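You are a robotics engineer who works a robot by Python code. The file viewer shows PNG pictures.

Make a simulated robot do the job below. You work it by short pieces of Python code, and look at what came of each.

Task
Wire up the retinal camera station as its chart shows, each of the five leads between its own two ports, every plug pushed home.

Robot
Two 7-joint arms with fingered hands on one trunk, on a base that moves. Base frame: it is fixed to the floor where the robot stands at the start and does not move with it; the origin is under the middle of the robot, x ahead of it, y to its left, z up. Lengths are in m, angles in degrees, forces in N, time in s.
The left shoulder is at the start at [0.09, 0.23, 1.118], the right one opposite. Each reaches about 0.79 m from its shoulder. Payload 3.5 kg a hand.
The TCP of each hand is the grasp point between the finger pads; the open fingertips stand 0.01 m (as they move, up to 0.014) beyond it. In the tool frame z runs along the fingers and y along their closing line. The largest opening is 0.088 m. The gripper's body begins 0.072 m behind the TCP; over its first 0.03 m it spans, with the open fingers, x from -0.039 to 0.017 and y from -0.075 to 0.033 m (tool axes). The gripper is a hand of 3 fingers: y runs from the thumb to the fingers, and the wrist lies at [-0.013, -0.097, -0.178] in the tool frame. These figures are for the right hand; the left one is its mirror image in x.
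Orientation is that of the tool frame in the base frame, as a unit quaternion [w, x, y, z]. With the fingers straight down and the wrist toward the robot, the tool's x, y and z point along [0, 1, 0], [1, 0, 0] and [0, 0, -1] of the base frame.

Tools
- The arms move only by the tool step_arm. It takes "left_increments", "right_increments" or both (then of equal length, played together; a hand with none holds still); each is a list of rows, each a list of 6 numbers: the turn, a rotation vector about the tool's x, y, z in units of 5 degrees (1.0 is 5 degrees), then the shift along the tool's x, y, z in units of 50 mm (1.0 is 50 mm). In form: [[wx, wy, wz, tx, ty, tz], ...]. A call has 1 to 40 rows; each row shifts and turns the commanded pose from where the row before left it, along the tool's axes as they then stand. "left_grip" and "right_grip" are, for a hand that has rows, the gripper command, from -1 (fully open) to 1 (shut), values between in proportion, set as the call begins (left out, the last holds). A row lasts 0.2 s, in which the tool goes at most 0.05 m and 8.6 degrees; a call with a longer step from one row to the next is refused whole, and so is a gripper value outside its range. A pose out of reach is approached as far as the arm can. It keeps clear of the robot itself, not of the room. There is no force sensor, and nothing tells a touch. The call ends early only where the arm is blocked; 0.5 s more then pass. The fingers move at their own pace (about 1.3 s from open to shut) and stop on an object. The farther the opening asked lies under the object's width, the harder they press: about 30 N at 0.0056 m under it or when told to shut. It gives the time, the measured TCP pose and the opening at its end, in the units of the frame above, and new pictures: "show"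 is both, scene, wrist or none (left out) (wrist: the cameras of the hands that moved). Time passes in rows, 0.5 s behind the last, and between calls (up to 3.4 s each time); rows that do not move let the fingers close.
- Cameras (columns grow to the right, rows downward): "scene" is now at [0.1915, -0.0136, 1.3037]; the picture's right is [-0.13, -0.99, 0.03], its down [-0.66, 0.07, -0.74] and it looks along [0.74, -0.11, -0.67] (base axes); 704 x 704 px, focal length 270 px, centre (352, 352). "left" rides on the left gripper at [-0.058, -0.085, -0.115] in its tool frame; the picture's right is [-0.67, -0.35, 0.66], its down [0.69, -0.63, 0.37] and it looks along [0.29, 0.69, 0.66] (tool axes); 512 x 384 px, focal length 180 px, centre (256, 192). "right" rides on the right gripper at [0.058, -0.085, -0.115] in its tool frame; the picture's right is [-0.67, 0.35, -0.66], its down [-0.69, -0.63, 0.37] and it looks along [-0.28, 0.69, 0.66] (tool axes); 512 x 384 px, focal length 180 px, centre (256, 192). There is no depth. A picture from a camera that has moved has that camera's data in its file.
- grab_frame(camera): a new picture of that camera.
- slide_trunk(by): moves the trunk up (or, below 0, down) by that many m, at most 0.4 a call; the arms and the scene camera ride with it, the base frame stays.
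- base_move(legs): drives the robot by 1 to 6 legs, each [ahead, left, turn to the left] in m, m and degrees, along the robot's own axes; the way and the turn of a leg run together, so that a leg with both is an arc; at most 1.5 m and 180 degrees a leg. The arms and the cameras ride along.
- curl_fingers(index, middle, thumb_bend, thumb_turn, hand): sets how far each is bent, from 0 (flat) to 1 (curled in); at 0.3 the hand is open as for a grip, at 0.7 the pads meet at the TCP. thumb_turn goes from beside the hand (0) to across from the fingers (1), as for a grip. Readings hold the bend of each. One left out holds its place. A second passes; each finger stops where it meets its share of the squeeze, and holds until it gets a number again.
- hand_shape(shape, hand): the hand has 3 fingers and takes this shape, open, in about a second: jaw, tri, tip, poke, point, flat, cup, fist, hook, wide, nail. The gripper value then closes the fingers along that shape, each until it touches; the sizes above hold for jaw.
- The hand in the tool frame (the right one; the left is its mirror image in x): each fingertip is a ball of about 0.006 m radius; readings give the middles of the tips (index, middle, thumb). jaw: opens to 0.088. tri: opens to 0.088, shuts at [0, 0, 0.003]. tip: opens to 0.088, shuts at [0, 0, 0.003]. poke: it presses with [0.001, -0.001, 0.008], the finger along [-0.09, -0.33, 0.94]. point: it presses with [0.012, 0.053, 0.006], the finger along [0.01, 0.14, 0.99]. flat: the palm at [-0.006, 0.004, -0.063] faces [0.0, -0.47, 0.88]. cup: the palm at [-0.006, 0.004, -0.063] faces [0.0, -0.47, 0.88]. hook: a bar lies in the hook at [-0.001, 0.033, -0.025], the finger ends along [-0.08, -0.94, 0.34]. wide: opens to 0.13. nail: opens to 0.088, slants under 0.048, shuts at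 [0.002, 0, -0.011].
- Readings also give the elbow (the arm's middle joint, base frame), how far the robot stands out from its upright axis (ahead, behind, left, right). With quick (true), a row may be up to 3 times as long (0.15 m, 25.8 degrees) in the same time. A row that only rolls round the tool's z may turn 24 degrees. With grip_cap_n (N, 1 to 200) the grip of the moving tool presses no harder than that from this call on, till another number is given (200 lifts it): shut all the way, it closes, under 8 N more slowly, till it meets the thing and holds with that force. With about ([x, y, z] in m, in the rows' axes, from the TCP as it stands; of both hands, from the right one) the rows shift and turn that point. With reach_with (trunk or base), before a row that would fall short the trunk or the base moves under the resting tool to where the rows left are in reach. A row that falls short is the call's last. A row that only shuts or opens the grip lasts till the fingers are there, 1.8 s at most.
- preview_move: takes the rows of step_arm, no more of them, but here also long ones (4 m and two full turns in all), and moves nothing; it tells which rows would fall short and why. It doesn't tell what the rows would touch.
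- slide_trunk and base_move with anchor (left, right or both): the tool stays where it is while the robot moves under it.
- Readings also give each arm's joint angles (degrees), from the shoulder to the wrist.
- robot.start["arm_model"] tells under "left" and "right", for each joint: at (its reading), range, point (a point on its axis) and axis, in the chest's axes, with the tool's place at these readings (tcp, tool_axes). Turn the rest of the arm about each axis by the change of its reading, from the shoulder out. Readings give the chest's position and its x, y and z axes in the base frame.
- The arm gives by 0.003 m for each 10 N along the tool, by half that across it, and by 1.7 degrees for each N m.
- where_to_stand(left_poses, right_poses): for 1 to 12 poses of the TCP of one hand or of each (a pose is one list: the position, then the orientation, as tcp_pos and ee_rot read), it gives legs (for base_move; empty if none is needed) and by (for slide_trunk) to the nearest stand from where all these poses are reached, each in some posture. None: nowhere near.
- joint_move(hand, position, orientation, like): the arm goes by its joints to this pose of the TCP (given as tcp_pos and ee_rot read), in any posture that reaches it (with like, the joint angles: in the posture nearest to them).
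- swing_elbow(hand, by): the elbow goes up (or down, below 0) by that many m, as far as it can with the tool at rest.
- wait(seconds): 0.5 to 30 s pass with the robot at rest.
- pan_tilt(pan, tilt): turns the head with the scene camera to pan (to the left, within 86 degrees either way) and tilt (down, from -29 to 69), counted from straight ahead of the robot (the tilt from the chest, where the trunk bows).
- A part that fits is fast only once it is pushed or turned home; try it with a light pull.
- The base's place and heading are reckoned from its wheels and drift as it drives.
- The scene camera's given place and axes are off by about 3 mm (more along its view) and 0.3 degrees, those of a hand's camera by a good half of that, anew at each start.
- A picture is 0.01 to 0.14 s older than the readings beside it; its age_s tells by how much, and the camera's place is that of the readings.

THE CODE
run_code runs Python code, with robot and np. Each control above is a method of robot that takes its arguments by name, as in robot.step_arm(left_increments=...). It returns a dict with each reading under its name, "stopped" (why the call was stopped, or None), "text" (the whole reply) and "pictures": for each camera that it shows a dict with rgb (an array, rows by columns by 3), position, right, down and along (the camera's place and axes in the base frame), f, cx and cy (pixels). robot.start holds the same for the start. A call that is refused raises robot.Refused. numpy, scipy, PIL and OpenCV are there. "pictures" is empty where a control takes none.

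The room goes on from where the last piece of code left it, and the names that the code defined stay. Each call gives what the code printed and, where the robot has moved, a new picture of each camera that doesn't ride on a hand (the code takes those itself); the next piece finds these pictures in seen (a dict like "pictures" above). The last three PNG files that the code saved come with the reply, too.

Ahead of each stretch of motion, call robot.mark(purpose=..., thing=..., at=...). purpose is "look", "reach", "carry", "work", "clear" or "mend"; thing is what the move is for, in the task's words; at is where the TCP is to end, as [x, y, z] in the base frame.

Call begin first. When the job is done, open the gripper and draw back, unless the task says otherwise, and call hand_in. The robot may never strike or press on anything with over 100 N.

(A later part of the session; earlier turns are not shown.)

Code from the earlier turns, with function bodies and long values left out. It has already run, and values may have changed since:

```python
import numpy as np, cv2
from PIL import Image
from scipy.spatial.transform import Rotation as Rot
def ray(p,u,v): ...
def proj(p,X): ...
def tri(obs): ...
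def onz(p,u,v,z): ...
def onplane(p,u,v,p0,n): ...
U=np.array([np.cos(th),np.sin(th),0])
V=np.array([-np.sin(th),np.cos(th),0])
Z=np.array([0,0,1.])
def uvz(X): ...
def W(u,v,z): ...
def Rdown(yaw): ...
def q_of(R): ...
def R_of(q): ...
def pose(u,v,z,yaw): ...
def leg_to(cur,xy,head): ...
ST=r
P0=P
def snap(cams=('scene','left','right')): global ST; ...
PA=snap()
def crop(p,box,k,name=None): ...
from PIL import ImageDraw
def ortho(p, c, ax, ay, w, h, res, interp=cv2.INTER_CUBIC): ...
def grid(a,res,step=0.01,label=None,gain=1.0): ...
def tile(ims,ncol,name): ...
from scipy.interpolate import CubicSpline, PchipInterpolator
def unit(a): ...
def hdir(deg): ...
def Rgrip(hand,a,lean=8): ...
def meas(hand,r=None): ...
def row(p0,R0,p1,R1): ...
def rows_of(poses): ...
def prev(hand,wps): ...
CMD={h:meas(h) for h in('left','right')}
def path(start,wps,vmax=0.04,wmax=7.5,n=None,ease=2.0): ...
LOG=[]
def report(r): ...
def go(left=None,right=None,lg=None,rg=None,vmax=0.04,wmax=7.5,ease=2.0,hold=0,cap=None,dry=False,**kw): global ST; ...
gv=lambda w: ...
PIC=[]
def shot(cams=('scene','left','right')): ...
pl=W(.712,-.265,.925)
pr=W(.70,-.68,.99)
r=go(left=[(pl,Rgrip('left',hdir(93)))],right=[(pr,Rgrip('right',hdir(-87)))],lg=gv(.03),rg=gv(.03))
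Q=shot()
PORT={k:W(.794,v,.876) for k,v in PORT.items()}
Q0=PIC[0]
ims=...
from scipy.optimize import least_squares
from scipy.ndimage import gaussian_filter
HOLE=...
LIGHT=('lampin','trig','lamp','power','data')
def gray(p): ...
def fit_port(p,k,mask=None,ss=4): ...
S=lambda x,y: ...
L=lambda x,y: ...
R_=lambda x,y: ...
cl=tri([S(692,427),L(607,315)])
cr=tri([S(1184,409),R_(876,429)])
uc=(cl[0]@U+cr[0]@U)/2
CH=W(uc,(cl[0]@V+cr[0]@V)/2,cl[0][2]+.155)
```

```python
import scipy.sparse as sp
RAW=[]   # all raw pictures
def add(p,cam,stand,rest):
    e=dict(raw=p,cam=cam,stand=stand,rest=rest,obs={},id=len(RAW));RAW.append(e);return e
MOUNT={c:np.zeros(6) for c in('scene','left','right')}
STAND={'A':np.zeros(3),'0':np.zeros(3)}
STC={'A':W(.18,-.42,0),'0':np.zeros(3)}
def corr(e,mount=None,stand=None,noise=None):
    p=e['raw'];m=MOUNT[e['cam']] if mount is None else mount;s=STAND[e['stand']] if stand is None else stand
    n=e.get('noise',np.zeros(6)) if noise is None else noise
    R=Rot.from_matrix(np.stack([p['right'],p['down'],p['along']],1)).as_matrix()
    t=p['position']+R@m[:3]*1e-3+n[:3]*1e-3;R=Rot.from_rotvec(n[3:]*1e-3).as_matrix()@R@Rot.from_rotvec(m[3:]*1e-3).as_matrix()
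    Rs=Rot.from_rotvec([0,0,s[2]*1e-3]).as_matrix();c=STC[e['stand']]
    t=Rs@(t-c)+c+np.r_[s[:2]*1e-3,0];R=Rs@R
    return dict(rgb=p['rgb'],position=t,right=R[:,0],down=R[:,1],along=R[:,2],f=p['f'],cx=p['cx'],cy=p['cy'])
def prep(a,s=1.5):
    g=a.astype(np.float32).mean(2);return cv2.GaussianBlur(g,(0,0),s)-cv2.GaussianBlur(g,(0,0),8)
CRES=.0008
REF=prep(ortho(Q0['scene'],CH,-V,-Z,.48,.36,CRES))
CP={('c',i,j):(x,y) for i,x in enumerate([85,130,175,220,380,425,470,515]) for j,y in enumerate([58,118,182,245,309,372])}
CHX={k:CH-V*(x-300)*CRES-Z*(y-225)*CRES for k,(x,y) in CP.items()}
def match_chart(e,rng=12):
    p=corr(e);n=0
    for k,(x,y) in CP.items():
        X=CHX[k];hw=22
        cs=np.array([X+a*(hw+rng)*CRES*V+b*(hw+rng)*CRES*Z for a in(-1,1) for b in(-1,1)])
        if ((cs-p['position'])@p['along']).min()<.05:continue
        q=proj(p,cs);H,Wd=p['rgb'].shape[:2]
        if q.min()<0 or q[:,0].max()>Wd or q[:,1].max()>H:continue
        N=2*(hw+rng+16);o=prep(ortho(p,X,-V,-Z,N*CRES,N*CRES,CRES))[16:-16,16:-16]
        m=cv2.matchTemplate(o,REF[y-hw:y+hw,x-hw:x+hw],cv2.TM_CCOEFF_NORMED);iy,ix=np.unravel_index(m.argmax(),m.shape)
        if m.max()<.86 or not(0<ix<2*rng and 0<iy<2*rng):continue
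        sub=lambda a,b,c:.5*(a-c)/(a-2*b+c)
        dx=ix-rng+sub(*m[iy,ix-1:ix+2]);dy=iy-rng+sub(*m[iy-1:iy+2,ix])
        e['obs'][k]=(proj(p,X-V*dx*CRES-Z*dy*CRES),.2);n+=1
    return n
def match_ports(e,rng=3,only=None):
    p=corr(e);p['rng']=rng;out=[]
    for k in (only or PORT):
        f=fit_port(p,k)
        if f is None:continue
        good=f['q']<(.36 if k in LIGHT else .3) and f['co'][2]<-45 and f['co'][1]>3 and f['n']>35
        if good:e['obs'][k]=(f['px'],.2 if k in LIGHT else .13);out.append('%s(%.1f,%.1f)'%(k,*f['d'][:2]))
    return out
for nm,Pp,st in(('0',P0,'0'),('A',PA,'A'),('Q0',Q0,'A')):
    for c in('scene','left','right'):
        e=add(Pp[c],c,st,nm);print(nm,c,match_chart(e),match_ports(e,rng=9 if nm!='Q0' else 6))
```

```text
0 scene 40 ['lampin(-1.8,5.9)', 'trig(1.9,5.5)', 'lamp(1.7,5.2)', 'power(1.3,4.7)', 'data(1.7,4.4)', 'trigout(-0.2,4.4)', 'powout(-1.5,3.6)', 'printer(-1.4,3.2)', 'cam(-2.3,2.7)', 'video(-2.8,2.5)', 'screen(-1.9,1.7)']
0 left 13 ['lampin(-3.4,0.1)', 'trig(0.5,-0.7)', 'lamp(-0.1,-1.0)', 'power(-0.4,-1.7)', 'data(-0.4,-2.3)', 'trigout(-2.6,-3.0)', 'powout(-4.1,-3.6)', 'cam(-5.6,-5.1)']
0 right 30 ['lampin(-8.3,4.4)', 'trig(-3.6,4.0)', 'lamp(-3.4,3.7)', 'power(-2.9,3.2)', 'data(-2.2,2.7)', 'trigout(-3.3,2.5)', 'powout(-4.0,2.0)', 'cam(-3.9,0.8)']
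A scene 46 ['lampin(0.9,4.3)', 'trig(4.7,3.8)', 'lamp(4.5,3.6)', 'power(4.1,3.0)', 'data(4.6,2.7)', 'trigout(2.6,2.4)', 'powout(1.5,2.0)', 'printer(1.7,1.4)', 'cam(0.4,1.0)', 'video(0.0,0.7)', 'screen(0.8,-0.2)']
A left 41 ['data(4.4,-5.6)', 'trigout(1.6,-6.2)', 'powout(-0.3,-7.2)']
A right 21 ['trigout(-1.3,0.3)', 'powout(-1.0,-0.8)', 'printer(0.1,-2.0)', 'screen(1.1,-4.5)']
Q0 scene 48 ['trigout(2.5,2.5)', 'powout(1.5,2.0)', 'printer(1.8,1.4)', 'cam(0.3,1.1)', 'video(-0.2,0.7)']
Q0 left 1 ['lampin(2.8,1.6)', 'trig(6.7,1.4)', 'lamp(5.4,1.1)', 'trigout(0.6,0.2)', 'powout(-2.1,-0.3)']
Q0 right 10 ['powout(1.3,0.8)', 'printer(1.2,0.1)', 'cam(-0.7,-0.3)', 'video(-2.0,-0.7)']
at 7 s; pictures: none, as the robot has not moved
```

```python
XP={}  # other free points
PLANE=np.zeros(6)  # chart: du, yaw, tilt ; panel: du, yaw, dz
def ba(verbose=True,sn=(.35,1.0)):
    global PLANE
    E=[e for e in RAW if e['obs']];cams=list(MOUNT);sts=[s for s in STAND if s!='A']
    allX={**CHX,**PORT,**XP};keys=sorted({k for e in E for k in e['obs']},key=str)
    ki={k:i for i,k in enumerate(keys)}
    o1=18;o2=o1+3*len(sts);o3=o2+6;o4=o3+6*len(E);N=o4+3*len(keys)
    x=np.zeros(N);x[:18]=np.concatenate([MOUNT[c] for c in cams]);x[o1:o2]=np.concatenate([STAND[s] for s in sts]);x[o2:o3]=PLANE
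    for i,e in enumerate(E):x[o3+6*i:o3+6*i+6]=e.get('noise',np.zeros(6))
    x[o4:]=np.concatenate([allX[k] for k in keys])*1e3
    def pic(x,i,e):
        ci=cams.index(e['cam']);ix=list(range(6*ci,6*ci+6))+list(range(o3+6*i,o3+6*i+6))
        st=np.zeros(3)
        if e['stand']!='A':j=o1+3*sts.index(e['stand']);st=x[j:j+3];ix+=list(range(j,j+3))
        return corr(e,x[6*ci:6*ci+6],st,x[o3+6*i:o3+6*i+6]),ix
    for it in range(6):
        Hh=np.zeros((N,N));g=np.zeros(N);stats=[]
        def acc(ix,J,r):
            ix=np.array(ix);Hh[np.ix_(ix,ix)]+=J.T@J;g[ix]+=J.T@r
        for i,e in enumerate(E):
            ks=list(e['obs']);pi=np.array([[o4+3*ki[k]+j for j in range(3)] for k in ks]);X=x[pi]*1e-3
            ob=np.array([e['obs'][k][0] for k in ks]);sg=np.array([e['obs'][k][1] for k in ks])
            p,ix=pic(x,i,e);q=proj(p,X);r=(q-ob)/sg[:,None];w=1/np.sqrt(1+(r**2).sum(1)/6)
            Jc=[]
            for j in ix:
                y=x.copy();y[j]+=.01;Jc.append((proj(pic(y,i,e)[0],X)-q)/.01)
            Jc=np.stack(Jc,-1);Jp=np.stack([(proj(p,X+d*1e-5)-q)/.01 for d in np.eye(3)],-1)
            for a in range(len(ks)):acc(ix+list(pi[a]),np.c_[Jc[a],Jp[a]]*w[a]/sg[a],r[a]*w[a])
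            e['res']={k:(q-ob)[a] for a,k in enumerate(ks)};stats.append(np.sqrt(((q-ob)**2).mean()))
        def prior(ix,sd):
            for j,s_ in zip(ix,sd):Hh[j,j]+=1/s_**2;g[j]+=x[j]/s_**2
        prior(range(6),[2.5,2.5,4,4,4,4]);prior(range(6,18),[1.3,1.3,2,2.2,2.2,2.2]*2);prior(range(o1,o2),[20]*(o2-o1));prior(range(o2,o3),[30,10,30,20,10,20])
        for i,e in enumerate(E):prior(range(o3+6*i,o3+6*i+6),[sn[0]]*3+[sn[1]]*3)
        for k in keys:
            ix=[o4+3*ki[k]+j for j in range(3)];X=x[ix]*1e-3
            acc(ix,np.eye(3)/50,np.zeros(3))
            if k in CHX:
                c=np.array([-1,-(X-CH)@V,-(X-CH)@Z]);acc(ix+[o2,o2+1,o2+2],np.r_[U,c][None]/.2,np.array([((X-CH)@U*1e3+c@x[o2:o2+3])/.2]))
            elif k in PORT:
                c=np.array([-1,-(X@V+.4)]);acc(ix+[o2+3,o2+4],np.r_[U,c][None]/.3,np.array([((X@U-.794)*1e3+c@x[o2+3:o2+5])/.3]))
                acc(ix+[o2+5],np.r_[Z,-1][None]/.3,np.array([((X[2]-.876)*1e3-x[o2+5])/.3]))
        x-=np.linalg.solve(Hh,g)
    C=np.sqrt(np.diag(np.linalg.inv(Hh)))
    for i,c in enumerate(cams):MOUNT[c]=x[6*i:6*i+6].copy()
    for i,s_ in enumerate(sts):STAND[s_]=x[o1+3*i:o1+3*i+3].copy()
    PLANE=x[o2:o3].copy()
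    for i,e in enumerate(E):e['noise']=x[o3+6*i:o3+6*i+6].copy()
    for k in keys:(CHX if k in CHX else PORT if k in PORT else XP)[k]=x[o4+3*ki[k]:o4+3*ki[k]+3]*1e-3
    if verbose:
        for i,c in enumerate(cams):print(c,MOUNT[c].round(1),'+-',C[6*i:6*i+6].round(1))
        print('stands',{s_:STAND[s_].round(1) for s_ in sts},'planes',PLANE.round(1))
        for e,s_ in list(zip(E,stats))[-(99 if verbose is True else verbose):]:print(e['id'],e['rest'],e['cam'],len(e['obs']),'rms %.2f'%s_,e['noise'].round(1))
        for k in keys:
            if k not in CHX:print(k,uvz(x[o4+3*ki[k]:o4+3*ki[k]+3]).round(1),C[o4+3*ki[k]:o4+3*ki[k]+3].round(1),sum(k in e['obs'] for e in E))
ba(False)
for e in RAW:e['obs']={};match_chart(e,5);print(e['id'],match_ports(e,1.5))
ba()
```

```text
0 ['lampin(0.2,0.1)', 'trig(0.1,-0.0)', 'lamp(0.1,-0.0)', 'power(0.1,-0.1)', 'data(0.1,-0.1)', 'trigout(0.1,0.1)', 'powout(-0.2,-0.2)', 'printer(-0.3,-0.0)', 'cam(-0.1,-0.1)', 'video(0.0,-0.0)', 'screen(-0.3,-0.2)']
1 ['lampin(-0.4,0.0)', 'trig(-0.2,-0.2)', 'lamp(-0.3,0.0)', 'power(-0.1,0.0)', 'data(-0.2,0.0)', 'trigout(-0.0,-0.1)', 'powout(-0.1,0.1)', 'cam(0.4,0.1)']
2 ['lampin(-0.1,0.0)', 'trig(0.0,0.1)', 'lamp(-0.1,0.1)', 'power(0.1,0.1)', 'data(-0.1,0.0)', 'trigout(0.1,0.1)', 'powout(-0.2,0.3)', 'printer(-0.2,-0.1)', 'cam(-0.1,-0.0)']
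3 ['lampin(0.1,0.1)', 'trig(-0.1,-0.0)', 'lamp(0.1,0.0)', 'power(-0.1,-0.1)', 'data(0.1,0.0)', 'trigout(-0.1,-0.0)', 'powout(-0.2,0.0)', 'printer(-0.0,0.0)', 'cam(-0.1,-0.0)', 'video(0.1,0.0)', 'screen(-0.1,-0.1)']
4 ['data(-0.1,-0.2)', 'trigout(0.0,-0.0)', 'powout(-0.0,-0.0)']
5 ['trigout(0.0,0.1)', 'powout(-0.0,0.0)', 'printer(-0.1,-0.0)', 'screen(0.2,0.4)']
6 ['trigout(-0.0,-0.1)', 'powout(0.0,-0.0)', 'printer(0.1,0.0)', 'cam(-0.1,0.0)', 'video(0.0,-0.0)']
7 ['lampin(-0.2,-0.1)', 'trig(0.3,0.0)', 'lamp(-0.0,0.0)', 'trigout(0.0,-0.0)', 'powout(0.0,-0.0)']
8 ['powout(0.0,-0.0)', 'printer(-0.0,-0.0)', 'cam(-0.0,-0.0)', 'video(-0.1,-0.0)']
scene [ 2.1  1.6  2.7  0.9 -0.5 -0.6] +- [1.  1.1 1.2 1.4 1.3 1.1]
left [-0.2 -0.7 -0.6  0.5 -0.6 -0.9] +- [0.9 0.9 1.2 1.2 1.1 1.1]
right [-1.1 -0.6 -1.3  1.8 -1.6 -0.5] +- [0.9 0.9 1.2 1.4 1.  1.1]
stands {'0': array([-0.5, -1.8,  1.2])} planes [-5.8  3.8  0.5 -4.6  3.7  5. ]
0 0 scene 52 rms 0.04 [ 0.2 -0.1 -0.1 -0.   0.1  0.1]
1 0 left 22 rms 0.05 [-0.1  0.1  0.4 -0.6 -1.  -0.1]
2 0 right 39 rms 0.04 [-0.1 -0.  -0.   0.1  0.5  0.1]
3 A scene 57 rms 0.03 [-0.1  0.   0.  -0.  -0.1 -0.1]
4 A left 46 rms 0.03 [ 0.2  0.1 -0.4  0.5  0.7  0.5]
5 A right 27 rms 0.03 [-0.2  0.3  0.3  0.6 -0.4  1. ]
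6 Q0 scene 53 rms 0.02 [-0.1  0.   0.   0.   0.   0.1]
7 Q0 left 8 rms 0.04 [-0.1 -0.2  0.  -0.2  0.1 -0.3]
8 Q0 right 14 rms 0.03 [ 0.3 -0.2 -0.2 -0.3 -0.2 -0.7]
cam [ 788.8 -597.2  880.9] [1.2 0.9 1.1] 6
data [ 790.  -222.9  881. ] [1.2 1.  1.1] 5
lamp [790.6 -74.7 881.1] [1.3 1.1 1.1] 5
lampin [791.3  83.1 881. ] [1.4 1.2 1.1] 5
power [ 790.3 -148.8  881. ] [1.3 1.  1.1] 4
powout [ 789.3 -416.9  881.2] [1.2 0.9 1.1] 9
printer [ 788.9 -527.   881.1] [1.2 0.9 1.1] 6
screen [ 787.9 -797.2  881. ] [1.3 1.  1.1] 3
trig [790.9  -0.8 881.1] [1.3 1.1 1.1] 5
trigout [ 789.8 -316.9  881.1] [1.2 0.9 1.1] 8
video [ 788.5 -667.3  881. ] [1.2 1.  1.1] 4
at 7 s; pictures: none, as the robot has not moved
```

```python
import inspect
SIG=.07
def retight():
    for e in RAW:
        for k in e['obs']:
            if k in CHX or k in PORT: e['obs'][k]=(e['obs'][k][0],SIG*(1.4 if k in LIGHT else 1))
retight();ba(True,sn=(.3,.8))
zt=PORT['powout'][2]-.04
ims=[]
c=W(.7135,-.2615,zt+.0055)
for i in(7,4,6,2,1,0): ims.append(grid(ortho(corr(RAW[i]),c,-V,-U,.07,.05,.0001),.0001,label=str(i)))
tile(ims,2,'a.png');print(zt)
tile([grid(ortho(corr(RAW[7]),PORT['trigout']-.05*V,-V,-Z,.22,.12,.0002),.0002,gain=1.5),grid(ortho(corr(RAW[8]),PORT['cam'],-V,-Z,.22,.12,.0002),.0002,gain=1.5)],1,'b.png')
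```

```text
scene [ 2.2  1.9  2.8  1.2 -0.8 -0.8] +- [0.9 0.9 1.2 1.  1.1 1. ]
left [-0.2 -0.7 -0.7  0.1 -0.7 -1.2] +- [0.9 0.9 1.1 1.  0.9 1. ]
right [-1.4 -0.6 -1.3  2.1 -1.3 -0.7] +- [0.9 0.9 1.2 1.2 0.8 1. ]
stands {'0': array([-0.6, -2.1,  1.4])} planes [-6.   3.4 -0.1 -4.7  3.2  5. ]
0 0 scene 52 rms 0.03 [ 0.3 -0.2 -0.2  0.1  0.   0.1]
1 0 left 22 rms 0.04 [-0.2  0.2  0.5 -0.4 -1.  -0.2]
2 0 right 39 rms 0.04 [-0.1 -0.  -0.1  0.2  0.6  0.1]
3 A scene 57 rms 0.03 [-0.2  0.1  0.1 -0.1 -0.1 -0.1]
4 A left 46 rms 0.02 [ 0.4  0.  -0.5  0.5  0.8  0.7]
5 A right 27 rms 0.02 [-0.2  0.4  0.3  0.4 -0.4  0.9]
6 Q0 scene 53 rms 0.02 [-0.1  0.   0.1  0.   0.   0.1]
7 Q0 left 8 rms 0.03 [-0.1 -0.2 -0.  -0.2  0.1 -0.3]
8 Q0 right 14 rms 0.02 [ 0.3 -0.3 -0.2 -0.3 -0.3 -0.7]
cam [ 788.9 -597.1  880.8] [1.2 0.9 1. ] 6
data [ 789.8 -222.9  881. ] [1.2 0.9 1.1] 5
lamp [790.4 -74.8 881.1] [1.2 1.  1. ] 5
lampin [791.   83.1 881. ] [1.3 1.  1.1] 5
power [ 790.1 -148.8  881. ] [1.2 0.9 1.1] 4
powout [ 789.2 -416.9  881.1] [1.1 0.9 1. ] 9
printer [ 788.9 -526.9  881. ] [1.1 0.9 1. ] 6
screen [ 787.9 -797.1  881. ] [1.2 0.9 1. ] 3
trig [790.5  -0.8 881.1] [1.3 1.  1.1] 5
trigout [ 789.6 -316.9  881.1] [1.1 0.9 1. ] 8
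video [ 788.5 -667.2  880.9] [1.2 0.9 1.1] 4
0.8411448278830592
at 7 s; pictures: a.png, b.png
```

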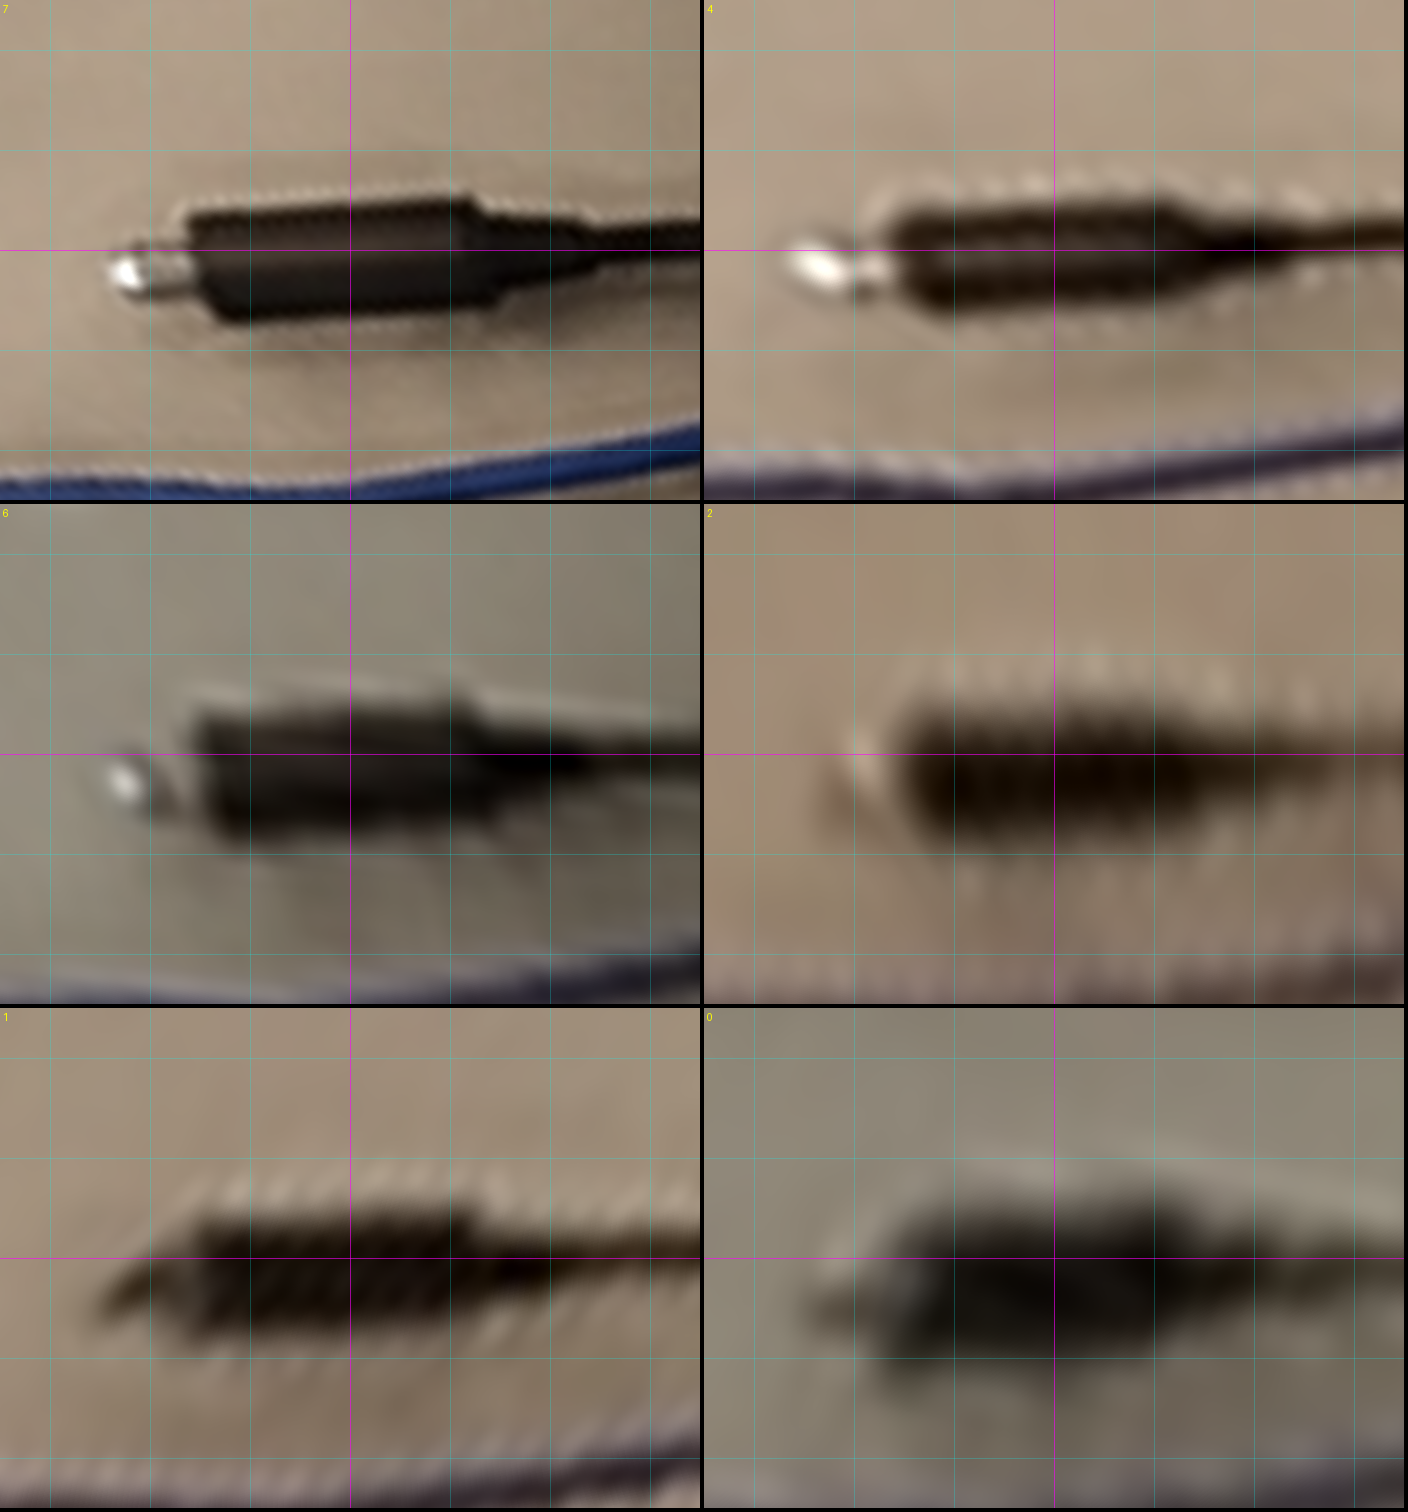

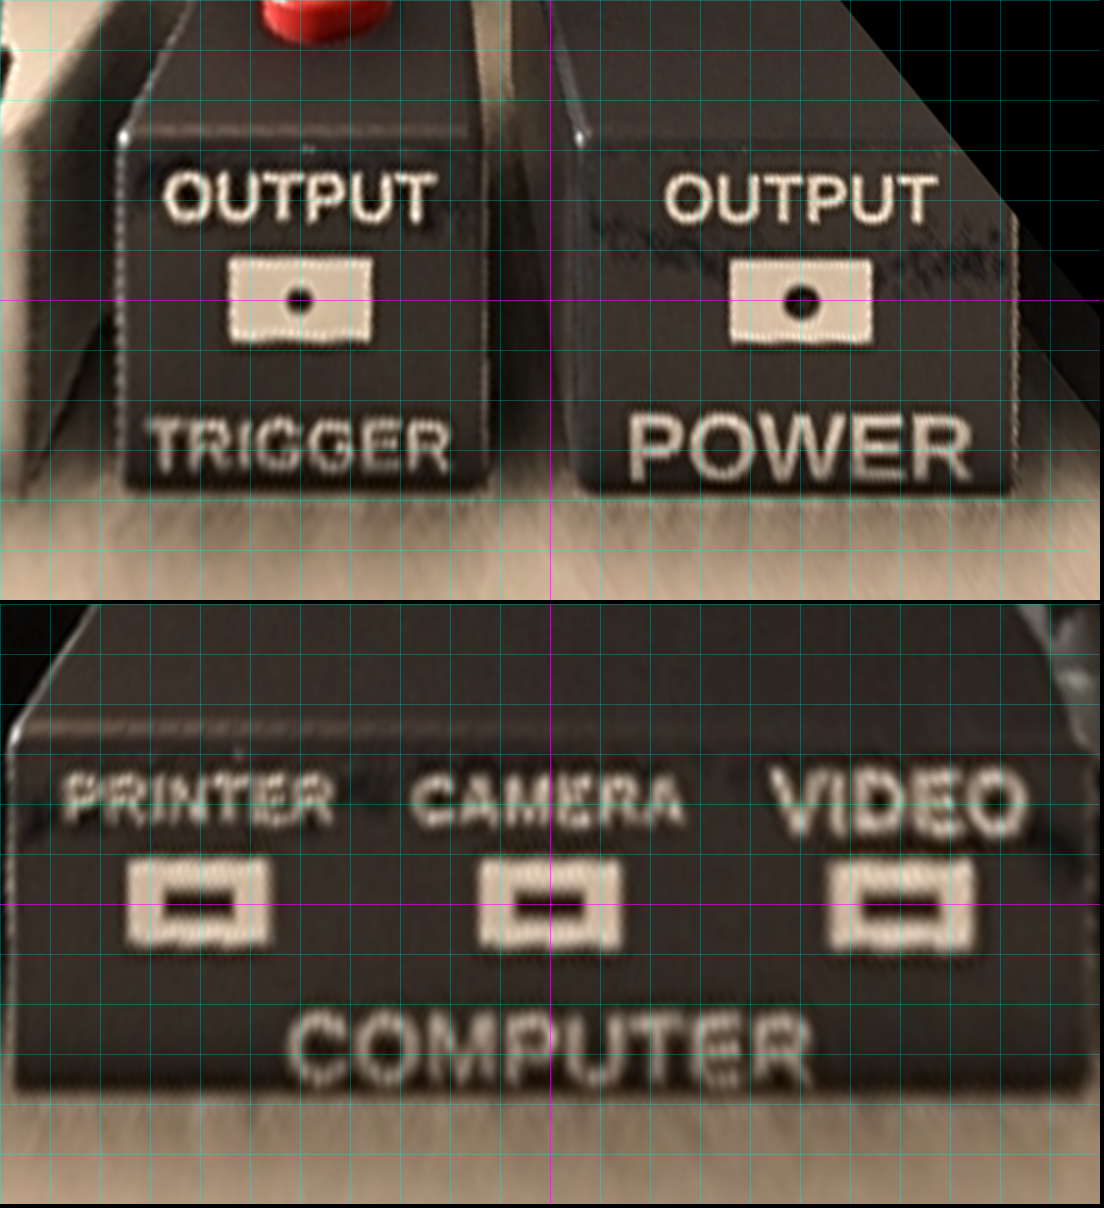

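```python
CUR='A'
def look(cams=('scene','left','right'),feat=True):
    o={};rest='s%d'%len(LOG)
    for c in cams:
        e=add(robot.grab_frame(camera=c)['pictures'][c],c,CUR,rest);e['st']=ST;o[c]=e
        if feat: n=match_chart(e,5);pp=match_ports(e,1.5);print(e['id'],c,n,pp)
    retight();return o
ZT=.841
aK=hdir(93.7);pg=W(.7144,-.266,.8515)
robot.mark(purpose='reach',thing='black lead, left plug',at=pg.tolist())
r=go(left=[(pg+.03*Z,Rgrip('left',aK,3)),(pg,Rgrip('left',aK,3))],lg=gv(.018),vmax=.015)
print(r['left_fingertips'])
Q=look(('left','scene'))
crop(Q['left']['raw'],(190,160,350,290),8,'l.png');crop(Q['scene']['raw'],(150,330,330,470),7,'a.png')
```

```text
left uvz [ 0.7135 -0.2644  0.8529] err mm [-0.9  1.6  1.4] rot [-0.08 -0.3   0.13] w 0.017 elbow [ 0.5215 -0.0089  1.1151]
right uvz [ 0.6999 -0.677   0.9927] err mm [-0.1  3.   2.7] rot [ 0.02 -0.08 -0.2 ] w 0.0309 elbow [ 0.3964 -0.8441  1.2859]
t 8.2 stopped None chest [0.2769, -0.3924, 1.0947] base [0.2394, -0.397, 8.1]
[[-0.0046, 0.0149, 0.0038], [0.0094, 0.0146, 0.0033], [-0.0001, -0.0151, 0.0026]]
9 left 0 ['trigout(-0.3,0.9)', 'powout(0.0,1.1)']
10 scene 48 ['trigout(-0.2,-0.1)', 'powout(-0.1,-0.1)', 'printer(0.1,-0.0)', 'cam(-0.1,-0.0)', 'video(0.0,-0.0)']
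at 8 s; pictures: scene, l.png, a.png
```

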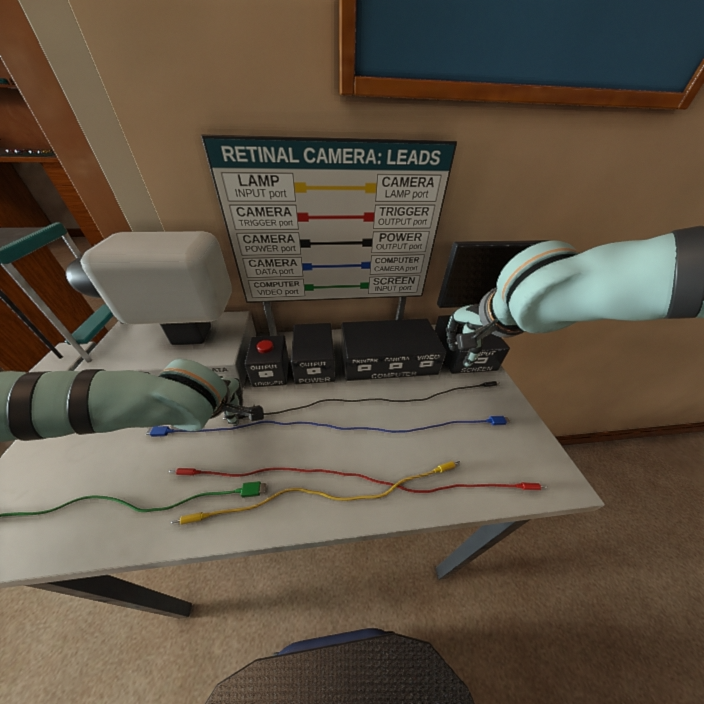

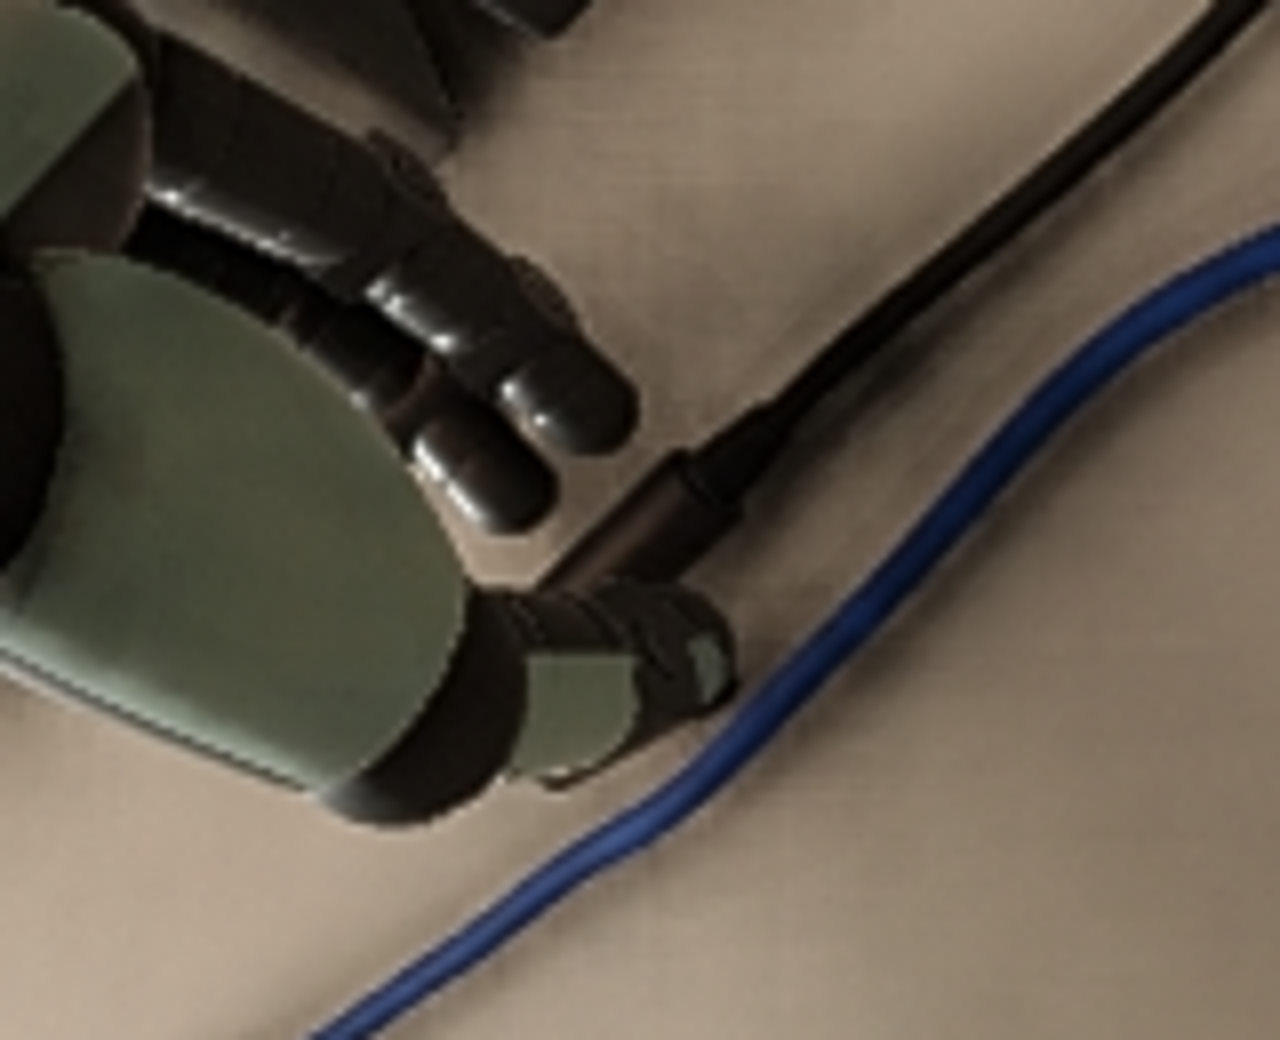

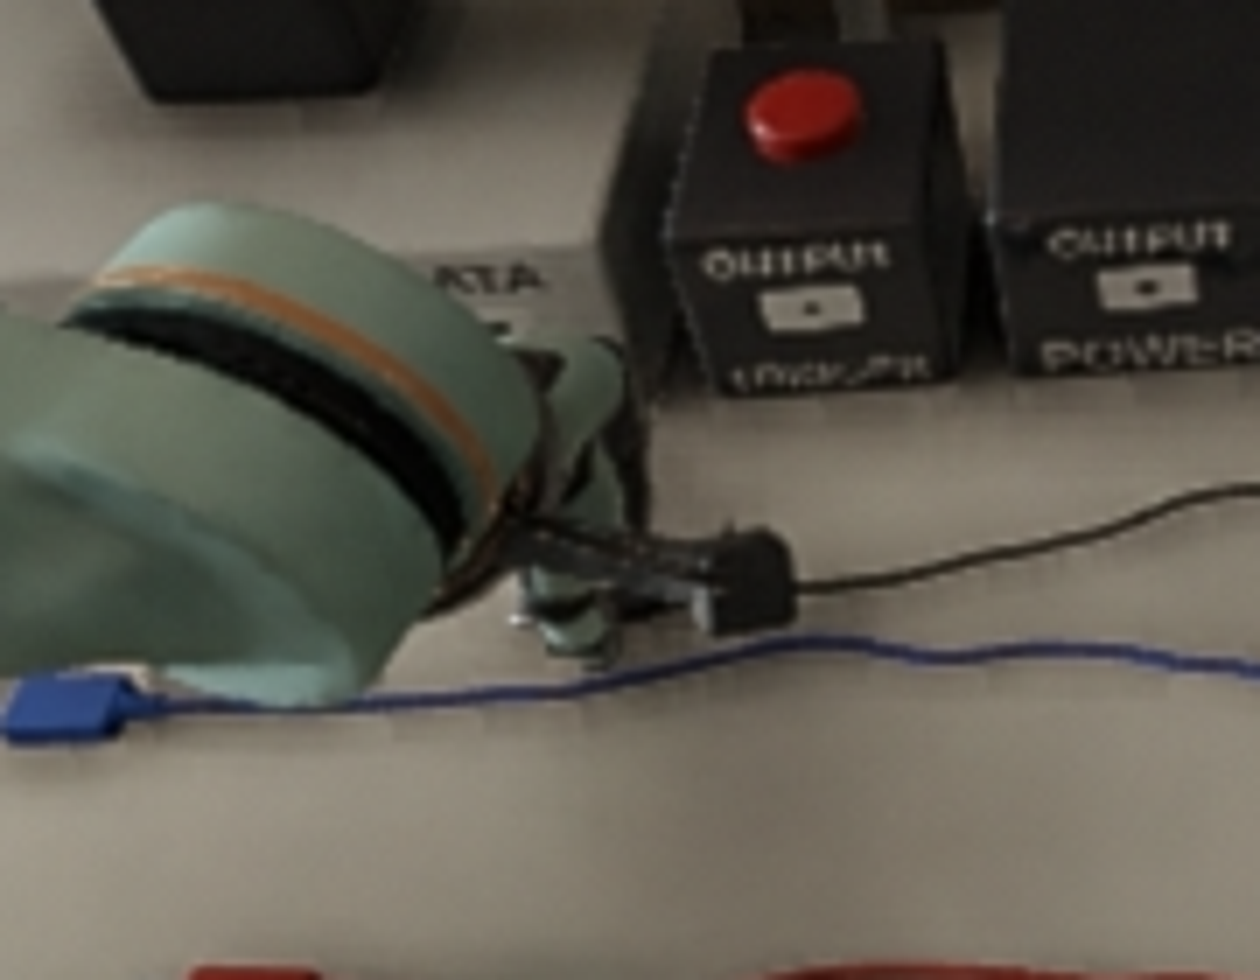

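```python
# plug model: origin at centre of the body's front face, x toward tip, z up
PM={'k':dict(kind='cyl',L=.028,r=.005,pl=.0095,pr=.00275),'r':dict(kind='cyl',L=.028,r=.005,pl=.014,pr=.00175),'y':dict(kind='cyl',L=.028,r=.0055,pl=.014,pr=.00175),
    'b':dict(kind='box',L=.027,w=.017,h=.009,pl=.010,pw=.012,ph=.0045),'g':dict(kind='box',L=.027,w=.020,h=.010,pl=.009,pw=.014,ph=.0045)}
def ring(x,r,n=36): a=np.linspace(0,2*np.pi,n,endpoint=False);return np.c_[np.full(n,x),r*np.cos(a),r*np.sin(a)]
def rect(x,w,h): return np.array([[x,w/2,h/2],[x,-w/2,h/2],[x,-w/2,-h/2],[x,w/2,-h/2]])
def parts(k):
    m=PM[k];sr=[ring(-m['L'],m.get('sr',.0035)),ring(-m['L']-.010,m.get('sr2',.0024))]
    if m['kind']=='cyl': return [[ring(0,m['r']),ring(-m['L'],m['r'])],[ring(0,m['pr']),ring(m['pl'],m['pr'])],sr]
    return [[rect(0,m['w'],m['h']),rect(-m['L'],m['w'],m['h'])],[rect(0,m['pw'],m['ph']),rect(m['pl'],m['pw'],m['ph'])],sr]
def Rplug(a,roll=0):
    a=unit(a);y=unit(np.cross(Z,a));return np.stack([a,y,np.cross(a,y)],1)@Rot.from_rotvec([np.radians(roll),0,0]).as_matrix()
def overlay(e,k=None,pp=None,half=.035,size=640,center=None,tips=None,port=None,gamma=.75,raw=False):
    p=corr(e);c=center if center is not None else pp[0]-.008*pp[1][:,0]
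    # virtual upright camera looking at c
    w=unit(c-p['position']);x=unit(np.cross(w,Z)) if abs(w[2])<.97 else -V;y=np.cross(w,x);dist=np.linalg.norm(c-p['position'])
    a=ortho(p,c,x,y,2*half,2*half,2*half/size);a=(255*(a/255.)**gamma).astype(np.uint8)
    vp=dict(position=p['position'],right=x,down=y,along=w,f=dist/(2*half/size),cx=size/2,cy=size/2)
    im=Image.fromarray(a);d=ImageDraw.Draw(im,'RGBA');d.text((3,3),'%d %s d=%.2f'%(e['id'],e['cam'],dist),fill=(255,255,0,255))
    if raw:return im
    def poly(q,col):d.line([tuple(t) for t in q]+[tuple(q[0])],fill=col)
    if k:
        for j,pt in enumerate(parts(k)):
            qs=[proj(vp,pp[0]+r@pp[1].T) for r in pt];col=[(0,255,255,200),(255,0,255,220),(0,255,255,110)][j]
            poly(cv2.convexHull(np.concatenate(qs).astype(np.float32))[:,0],col)
            if j<2:
                for q in qs:poly(q,col[:3]+(90,))
    if tips is not None:
        for t in tips:
            q=proj(vp,t);rr=.006*vp['f']/((t-p['position'])@w);d.ellipse([q[0]-rr,q[1]-rr,q[0]+rr,q[1]+rr],outline=(255,255,0,140))
    if port:
        Rp=Rplug(U);h=HOLE[port]
        for s_ in(rect(0,.0285,.017),ring(0,h[0]/2) if len(h)==1 else rect(0,*h)):poly(proj(vp,PORT[port]+s_@Rp.T),(0,255,0,170))
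    return im
def toolpose(hand,e=None,st=None):
    # world pose of the tool; with the hand's own picture, finer axes and the adjusted noise
    st=st or (e['st'] if e else ST);p,R=meas(hand,st);sn=e['stand'] if e else CUR
    if e is not None and e['cam']==hand:
        n=e.get('noise',np.zeros(6));Rn=Rot.from_rotvec(n[3:]*1e-3).as_matrix();c=e['raw']['position']
        p=Rn@(p-c)+c+n[:3]*1e-3;R=Rn@R
    s_=STAND[sn];Rs=Rot.from_rotvec([0,0,s_[2]*1e-3]).as_matrix();c=STC[sn]
    return Rs@(p-c)+c+np.r_[s_[:2]*1e-3,0],Rs@R
def tipsof(hand,e): p,R=toolpose(hand,e);return p+np.array(e['st'][hand+'_fingertips'])@R.T
ba(3,sn=(.3,.8))
kL=(W(.7124,-.247,.846),Rplug(aK))
tile([overlay(Q['left'],'k',kL,tips=tipsof('left',Q['left'])),overlay(Q['scene'],'k',kL,tips=tipsof('left',Q['left'])),overlay(RAW[7],'k',kL),overlay(RAW[6],'k',kL)],2,'a.png')
print(uvz(tipsof('left',Q['left'])))
```

```text
scene [ 2.2  1.9  2.9  1.6 -0.9 -0.7] +- [0.9 0.9 1.2 0.9 1.  1. ]
left [-0.1 -0.6 -0.7  0.2 -1.1 -1.1] +- [0.8 0.9 1.1 1.  0.9 1. ]
right [-1.5 -0.8 -1.3  2.2 -1.1 -0.5] +- [0.9 0.9 1.2 1.2 0.7 0.9]
stands {'0': array([-0.4, -2.4,  1.4])} planes [-6.2  3.4 -0.5 -4.6  3.3  5.4]
8 Q0 right 14 rms 0.03 [ 0.3 -0.3 -0.1 -0.3 -0.5 -0.7]
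9 s2 left 2 rms 0.02 [-0.2  0.1 -0.3  0.4  0.5 -0.1]
10 s2 scene 53 rms 0.02 [-0.1  0.   0.1 -0.  -0.1  0. ]
cam [ 788.9 -597.   881.2] [1.1 0.9 1. ] 7
data [ 789.9 -223.   881.4] [1.2 0.9 1. ] 5
lamp [790.4 -75.  881.4] [1.2 0.9 1. ] 5
lampin [791.   82.7 881.3] [1.3 1.  1. ] 5
power [ 790.2 -149.   881.3] [1.2 0.9 1. ] 4
powout [ 789.2 -416.9  881.5] [1.1 0.9 1. ] 11
printer [ 788.9 -526.8  881.4] [1.1 0.9 1. ] 7
screen [ 787.9 -796.8  881.3] [1.2 0.9 1. ] 3
trig [790.6  -1.1 881.5] [1.2 1.  1. ] 5
trigout [ 789.7 -317.   881.5] [1.1 0.9 1. ] 10
video [ 788.5 -667.   881.3] [1.2 0.9 1. ] 5
[[ 0.7284 -0.2676  0.8486]
 [ 0.7272 -0.2537  0.8498]
 [ 0.6982 -0.2652  0.8499]]
at 8 s; pictures: a.png
```

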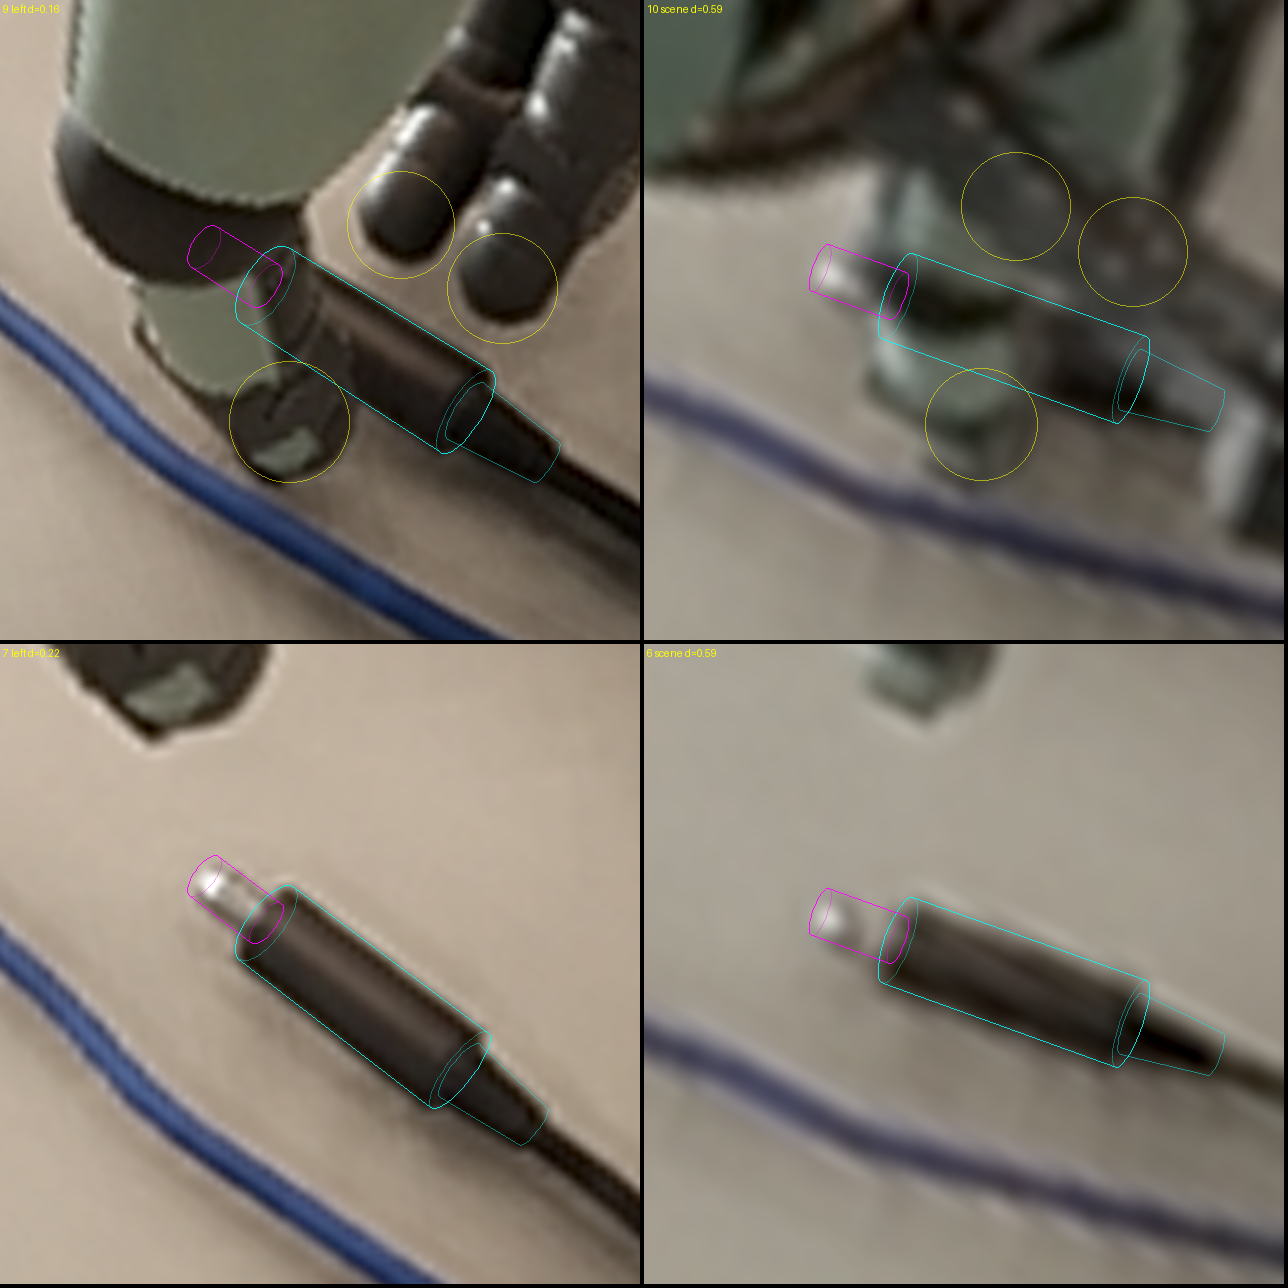

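```python
def sync(h): CMD[h]=toolpose(h)
sync('left');sync('right')
p,R=CMD['left']
r=go(left=[(p-.003*aK-.0025*Z,R)],vmax=.005,ease=0)
print(r['left_fingertips'])
r=go(left=[CMD['left']],lg=1.0,cap=25,ease=0)
print(r['left_fingertips'],r['left_bend'])
Q=look(('left','scene'))
tile([overlay(Q['left'],'k',kL,tips=tipsof('left',Q['left'])),overlay(Q['scene'],'k',kL,tips=tipsof('left',Q['left'])),overlay(Q['left'],'k',kL,raw=True),overlay(Q['scene'],'k',kL,raw=True)],2,'a.png')
print(uvz(tipsof('left',Q['left'])))
```

```text
left uvz [ 0.7126 -0.2684  0.8497] err mm [-1.1 -1.  -0.7] rot [0. 0. 0.] w 0.017 elbow [ 0.5205 -0.0112  1.1119]
right uvz [ 0.6999 -0.6771  0.9926] err mm [-0.  -0.1 -0.1] rot [0. 0. 0.] w 0.0309 elbow [ 0.3964 -0.8441  1.2859]
t 8.9 stopped None chest [0.277, -0.3925, 1.0948] base [0.2394, -0.397, 8.1]
[[-0.0046, 0.0149, 0.0038], [0.0094, 0.0146, 0.0033], [-0.0001, -0.0151, 0.0026]]
left uvz [ 0.7121 -0.2693  0.8519] err mm [-1.6 -2.   1.5] rot [-0.    0.   -0.09] w 0.0048 elbow [ 0.5205 -0.0112  1.1119]
right uvz [ 0.6997 -0.6773  0.9926] err mm [-0.2 -0.3 -0.1] rot [ 0.16 -0.01  0.  ] w 0.0309 elbow [ 0.3964 -0.8441  1.2859]
t 10.4 stopped None chest [0.2765, -0.3928, 1.0948] base [0.2393, -0.397, 8.1]
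[[-0.0042, 0.0083, 0.0038], [0.0105, 0.0084, 0.0032], [0.0002, -0.0081, 0.0024]] [0.69, 0.69, 0.67, 1.0]
11 left 0 ['trigout(-0.5,-0.5)', 'powout(-0.3,-0.4)']
12 scene 48 ['trigout(-0.0,0.1)', 'powout(0.1,0.0)', 'printer(0.2,0.1)', 'cam(-0.0,0.1)', 'video(0.0,0.1)']
[[ 0.7207 -0.2728  0.8479]
 [ 0.7198 -0.2582  0.8493]
 [ 0.704  -0.2696  0.8495]]
at 10 s; pictures: scene, a.png
```

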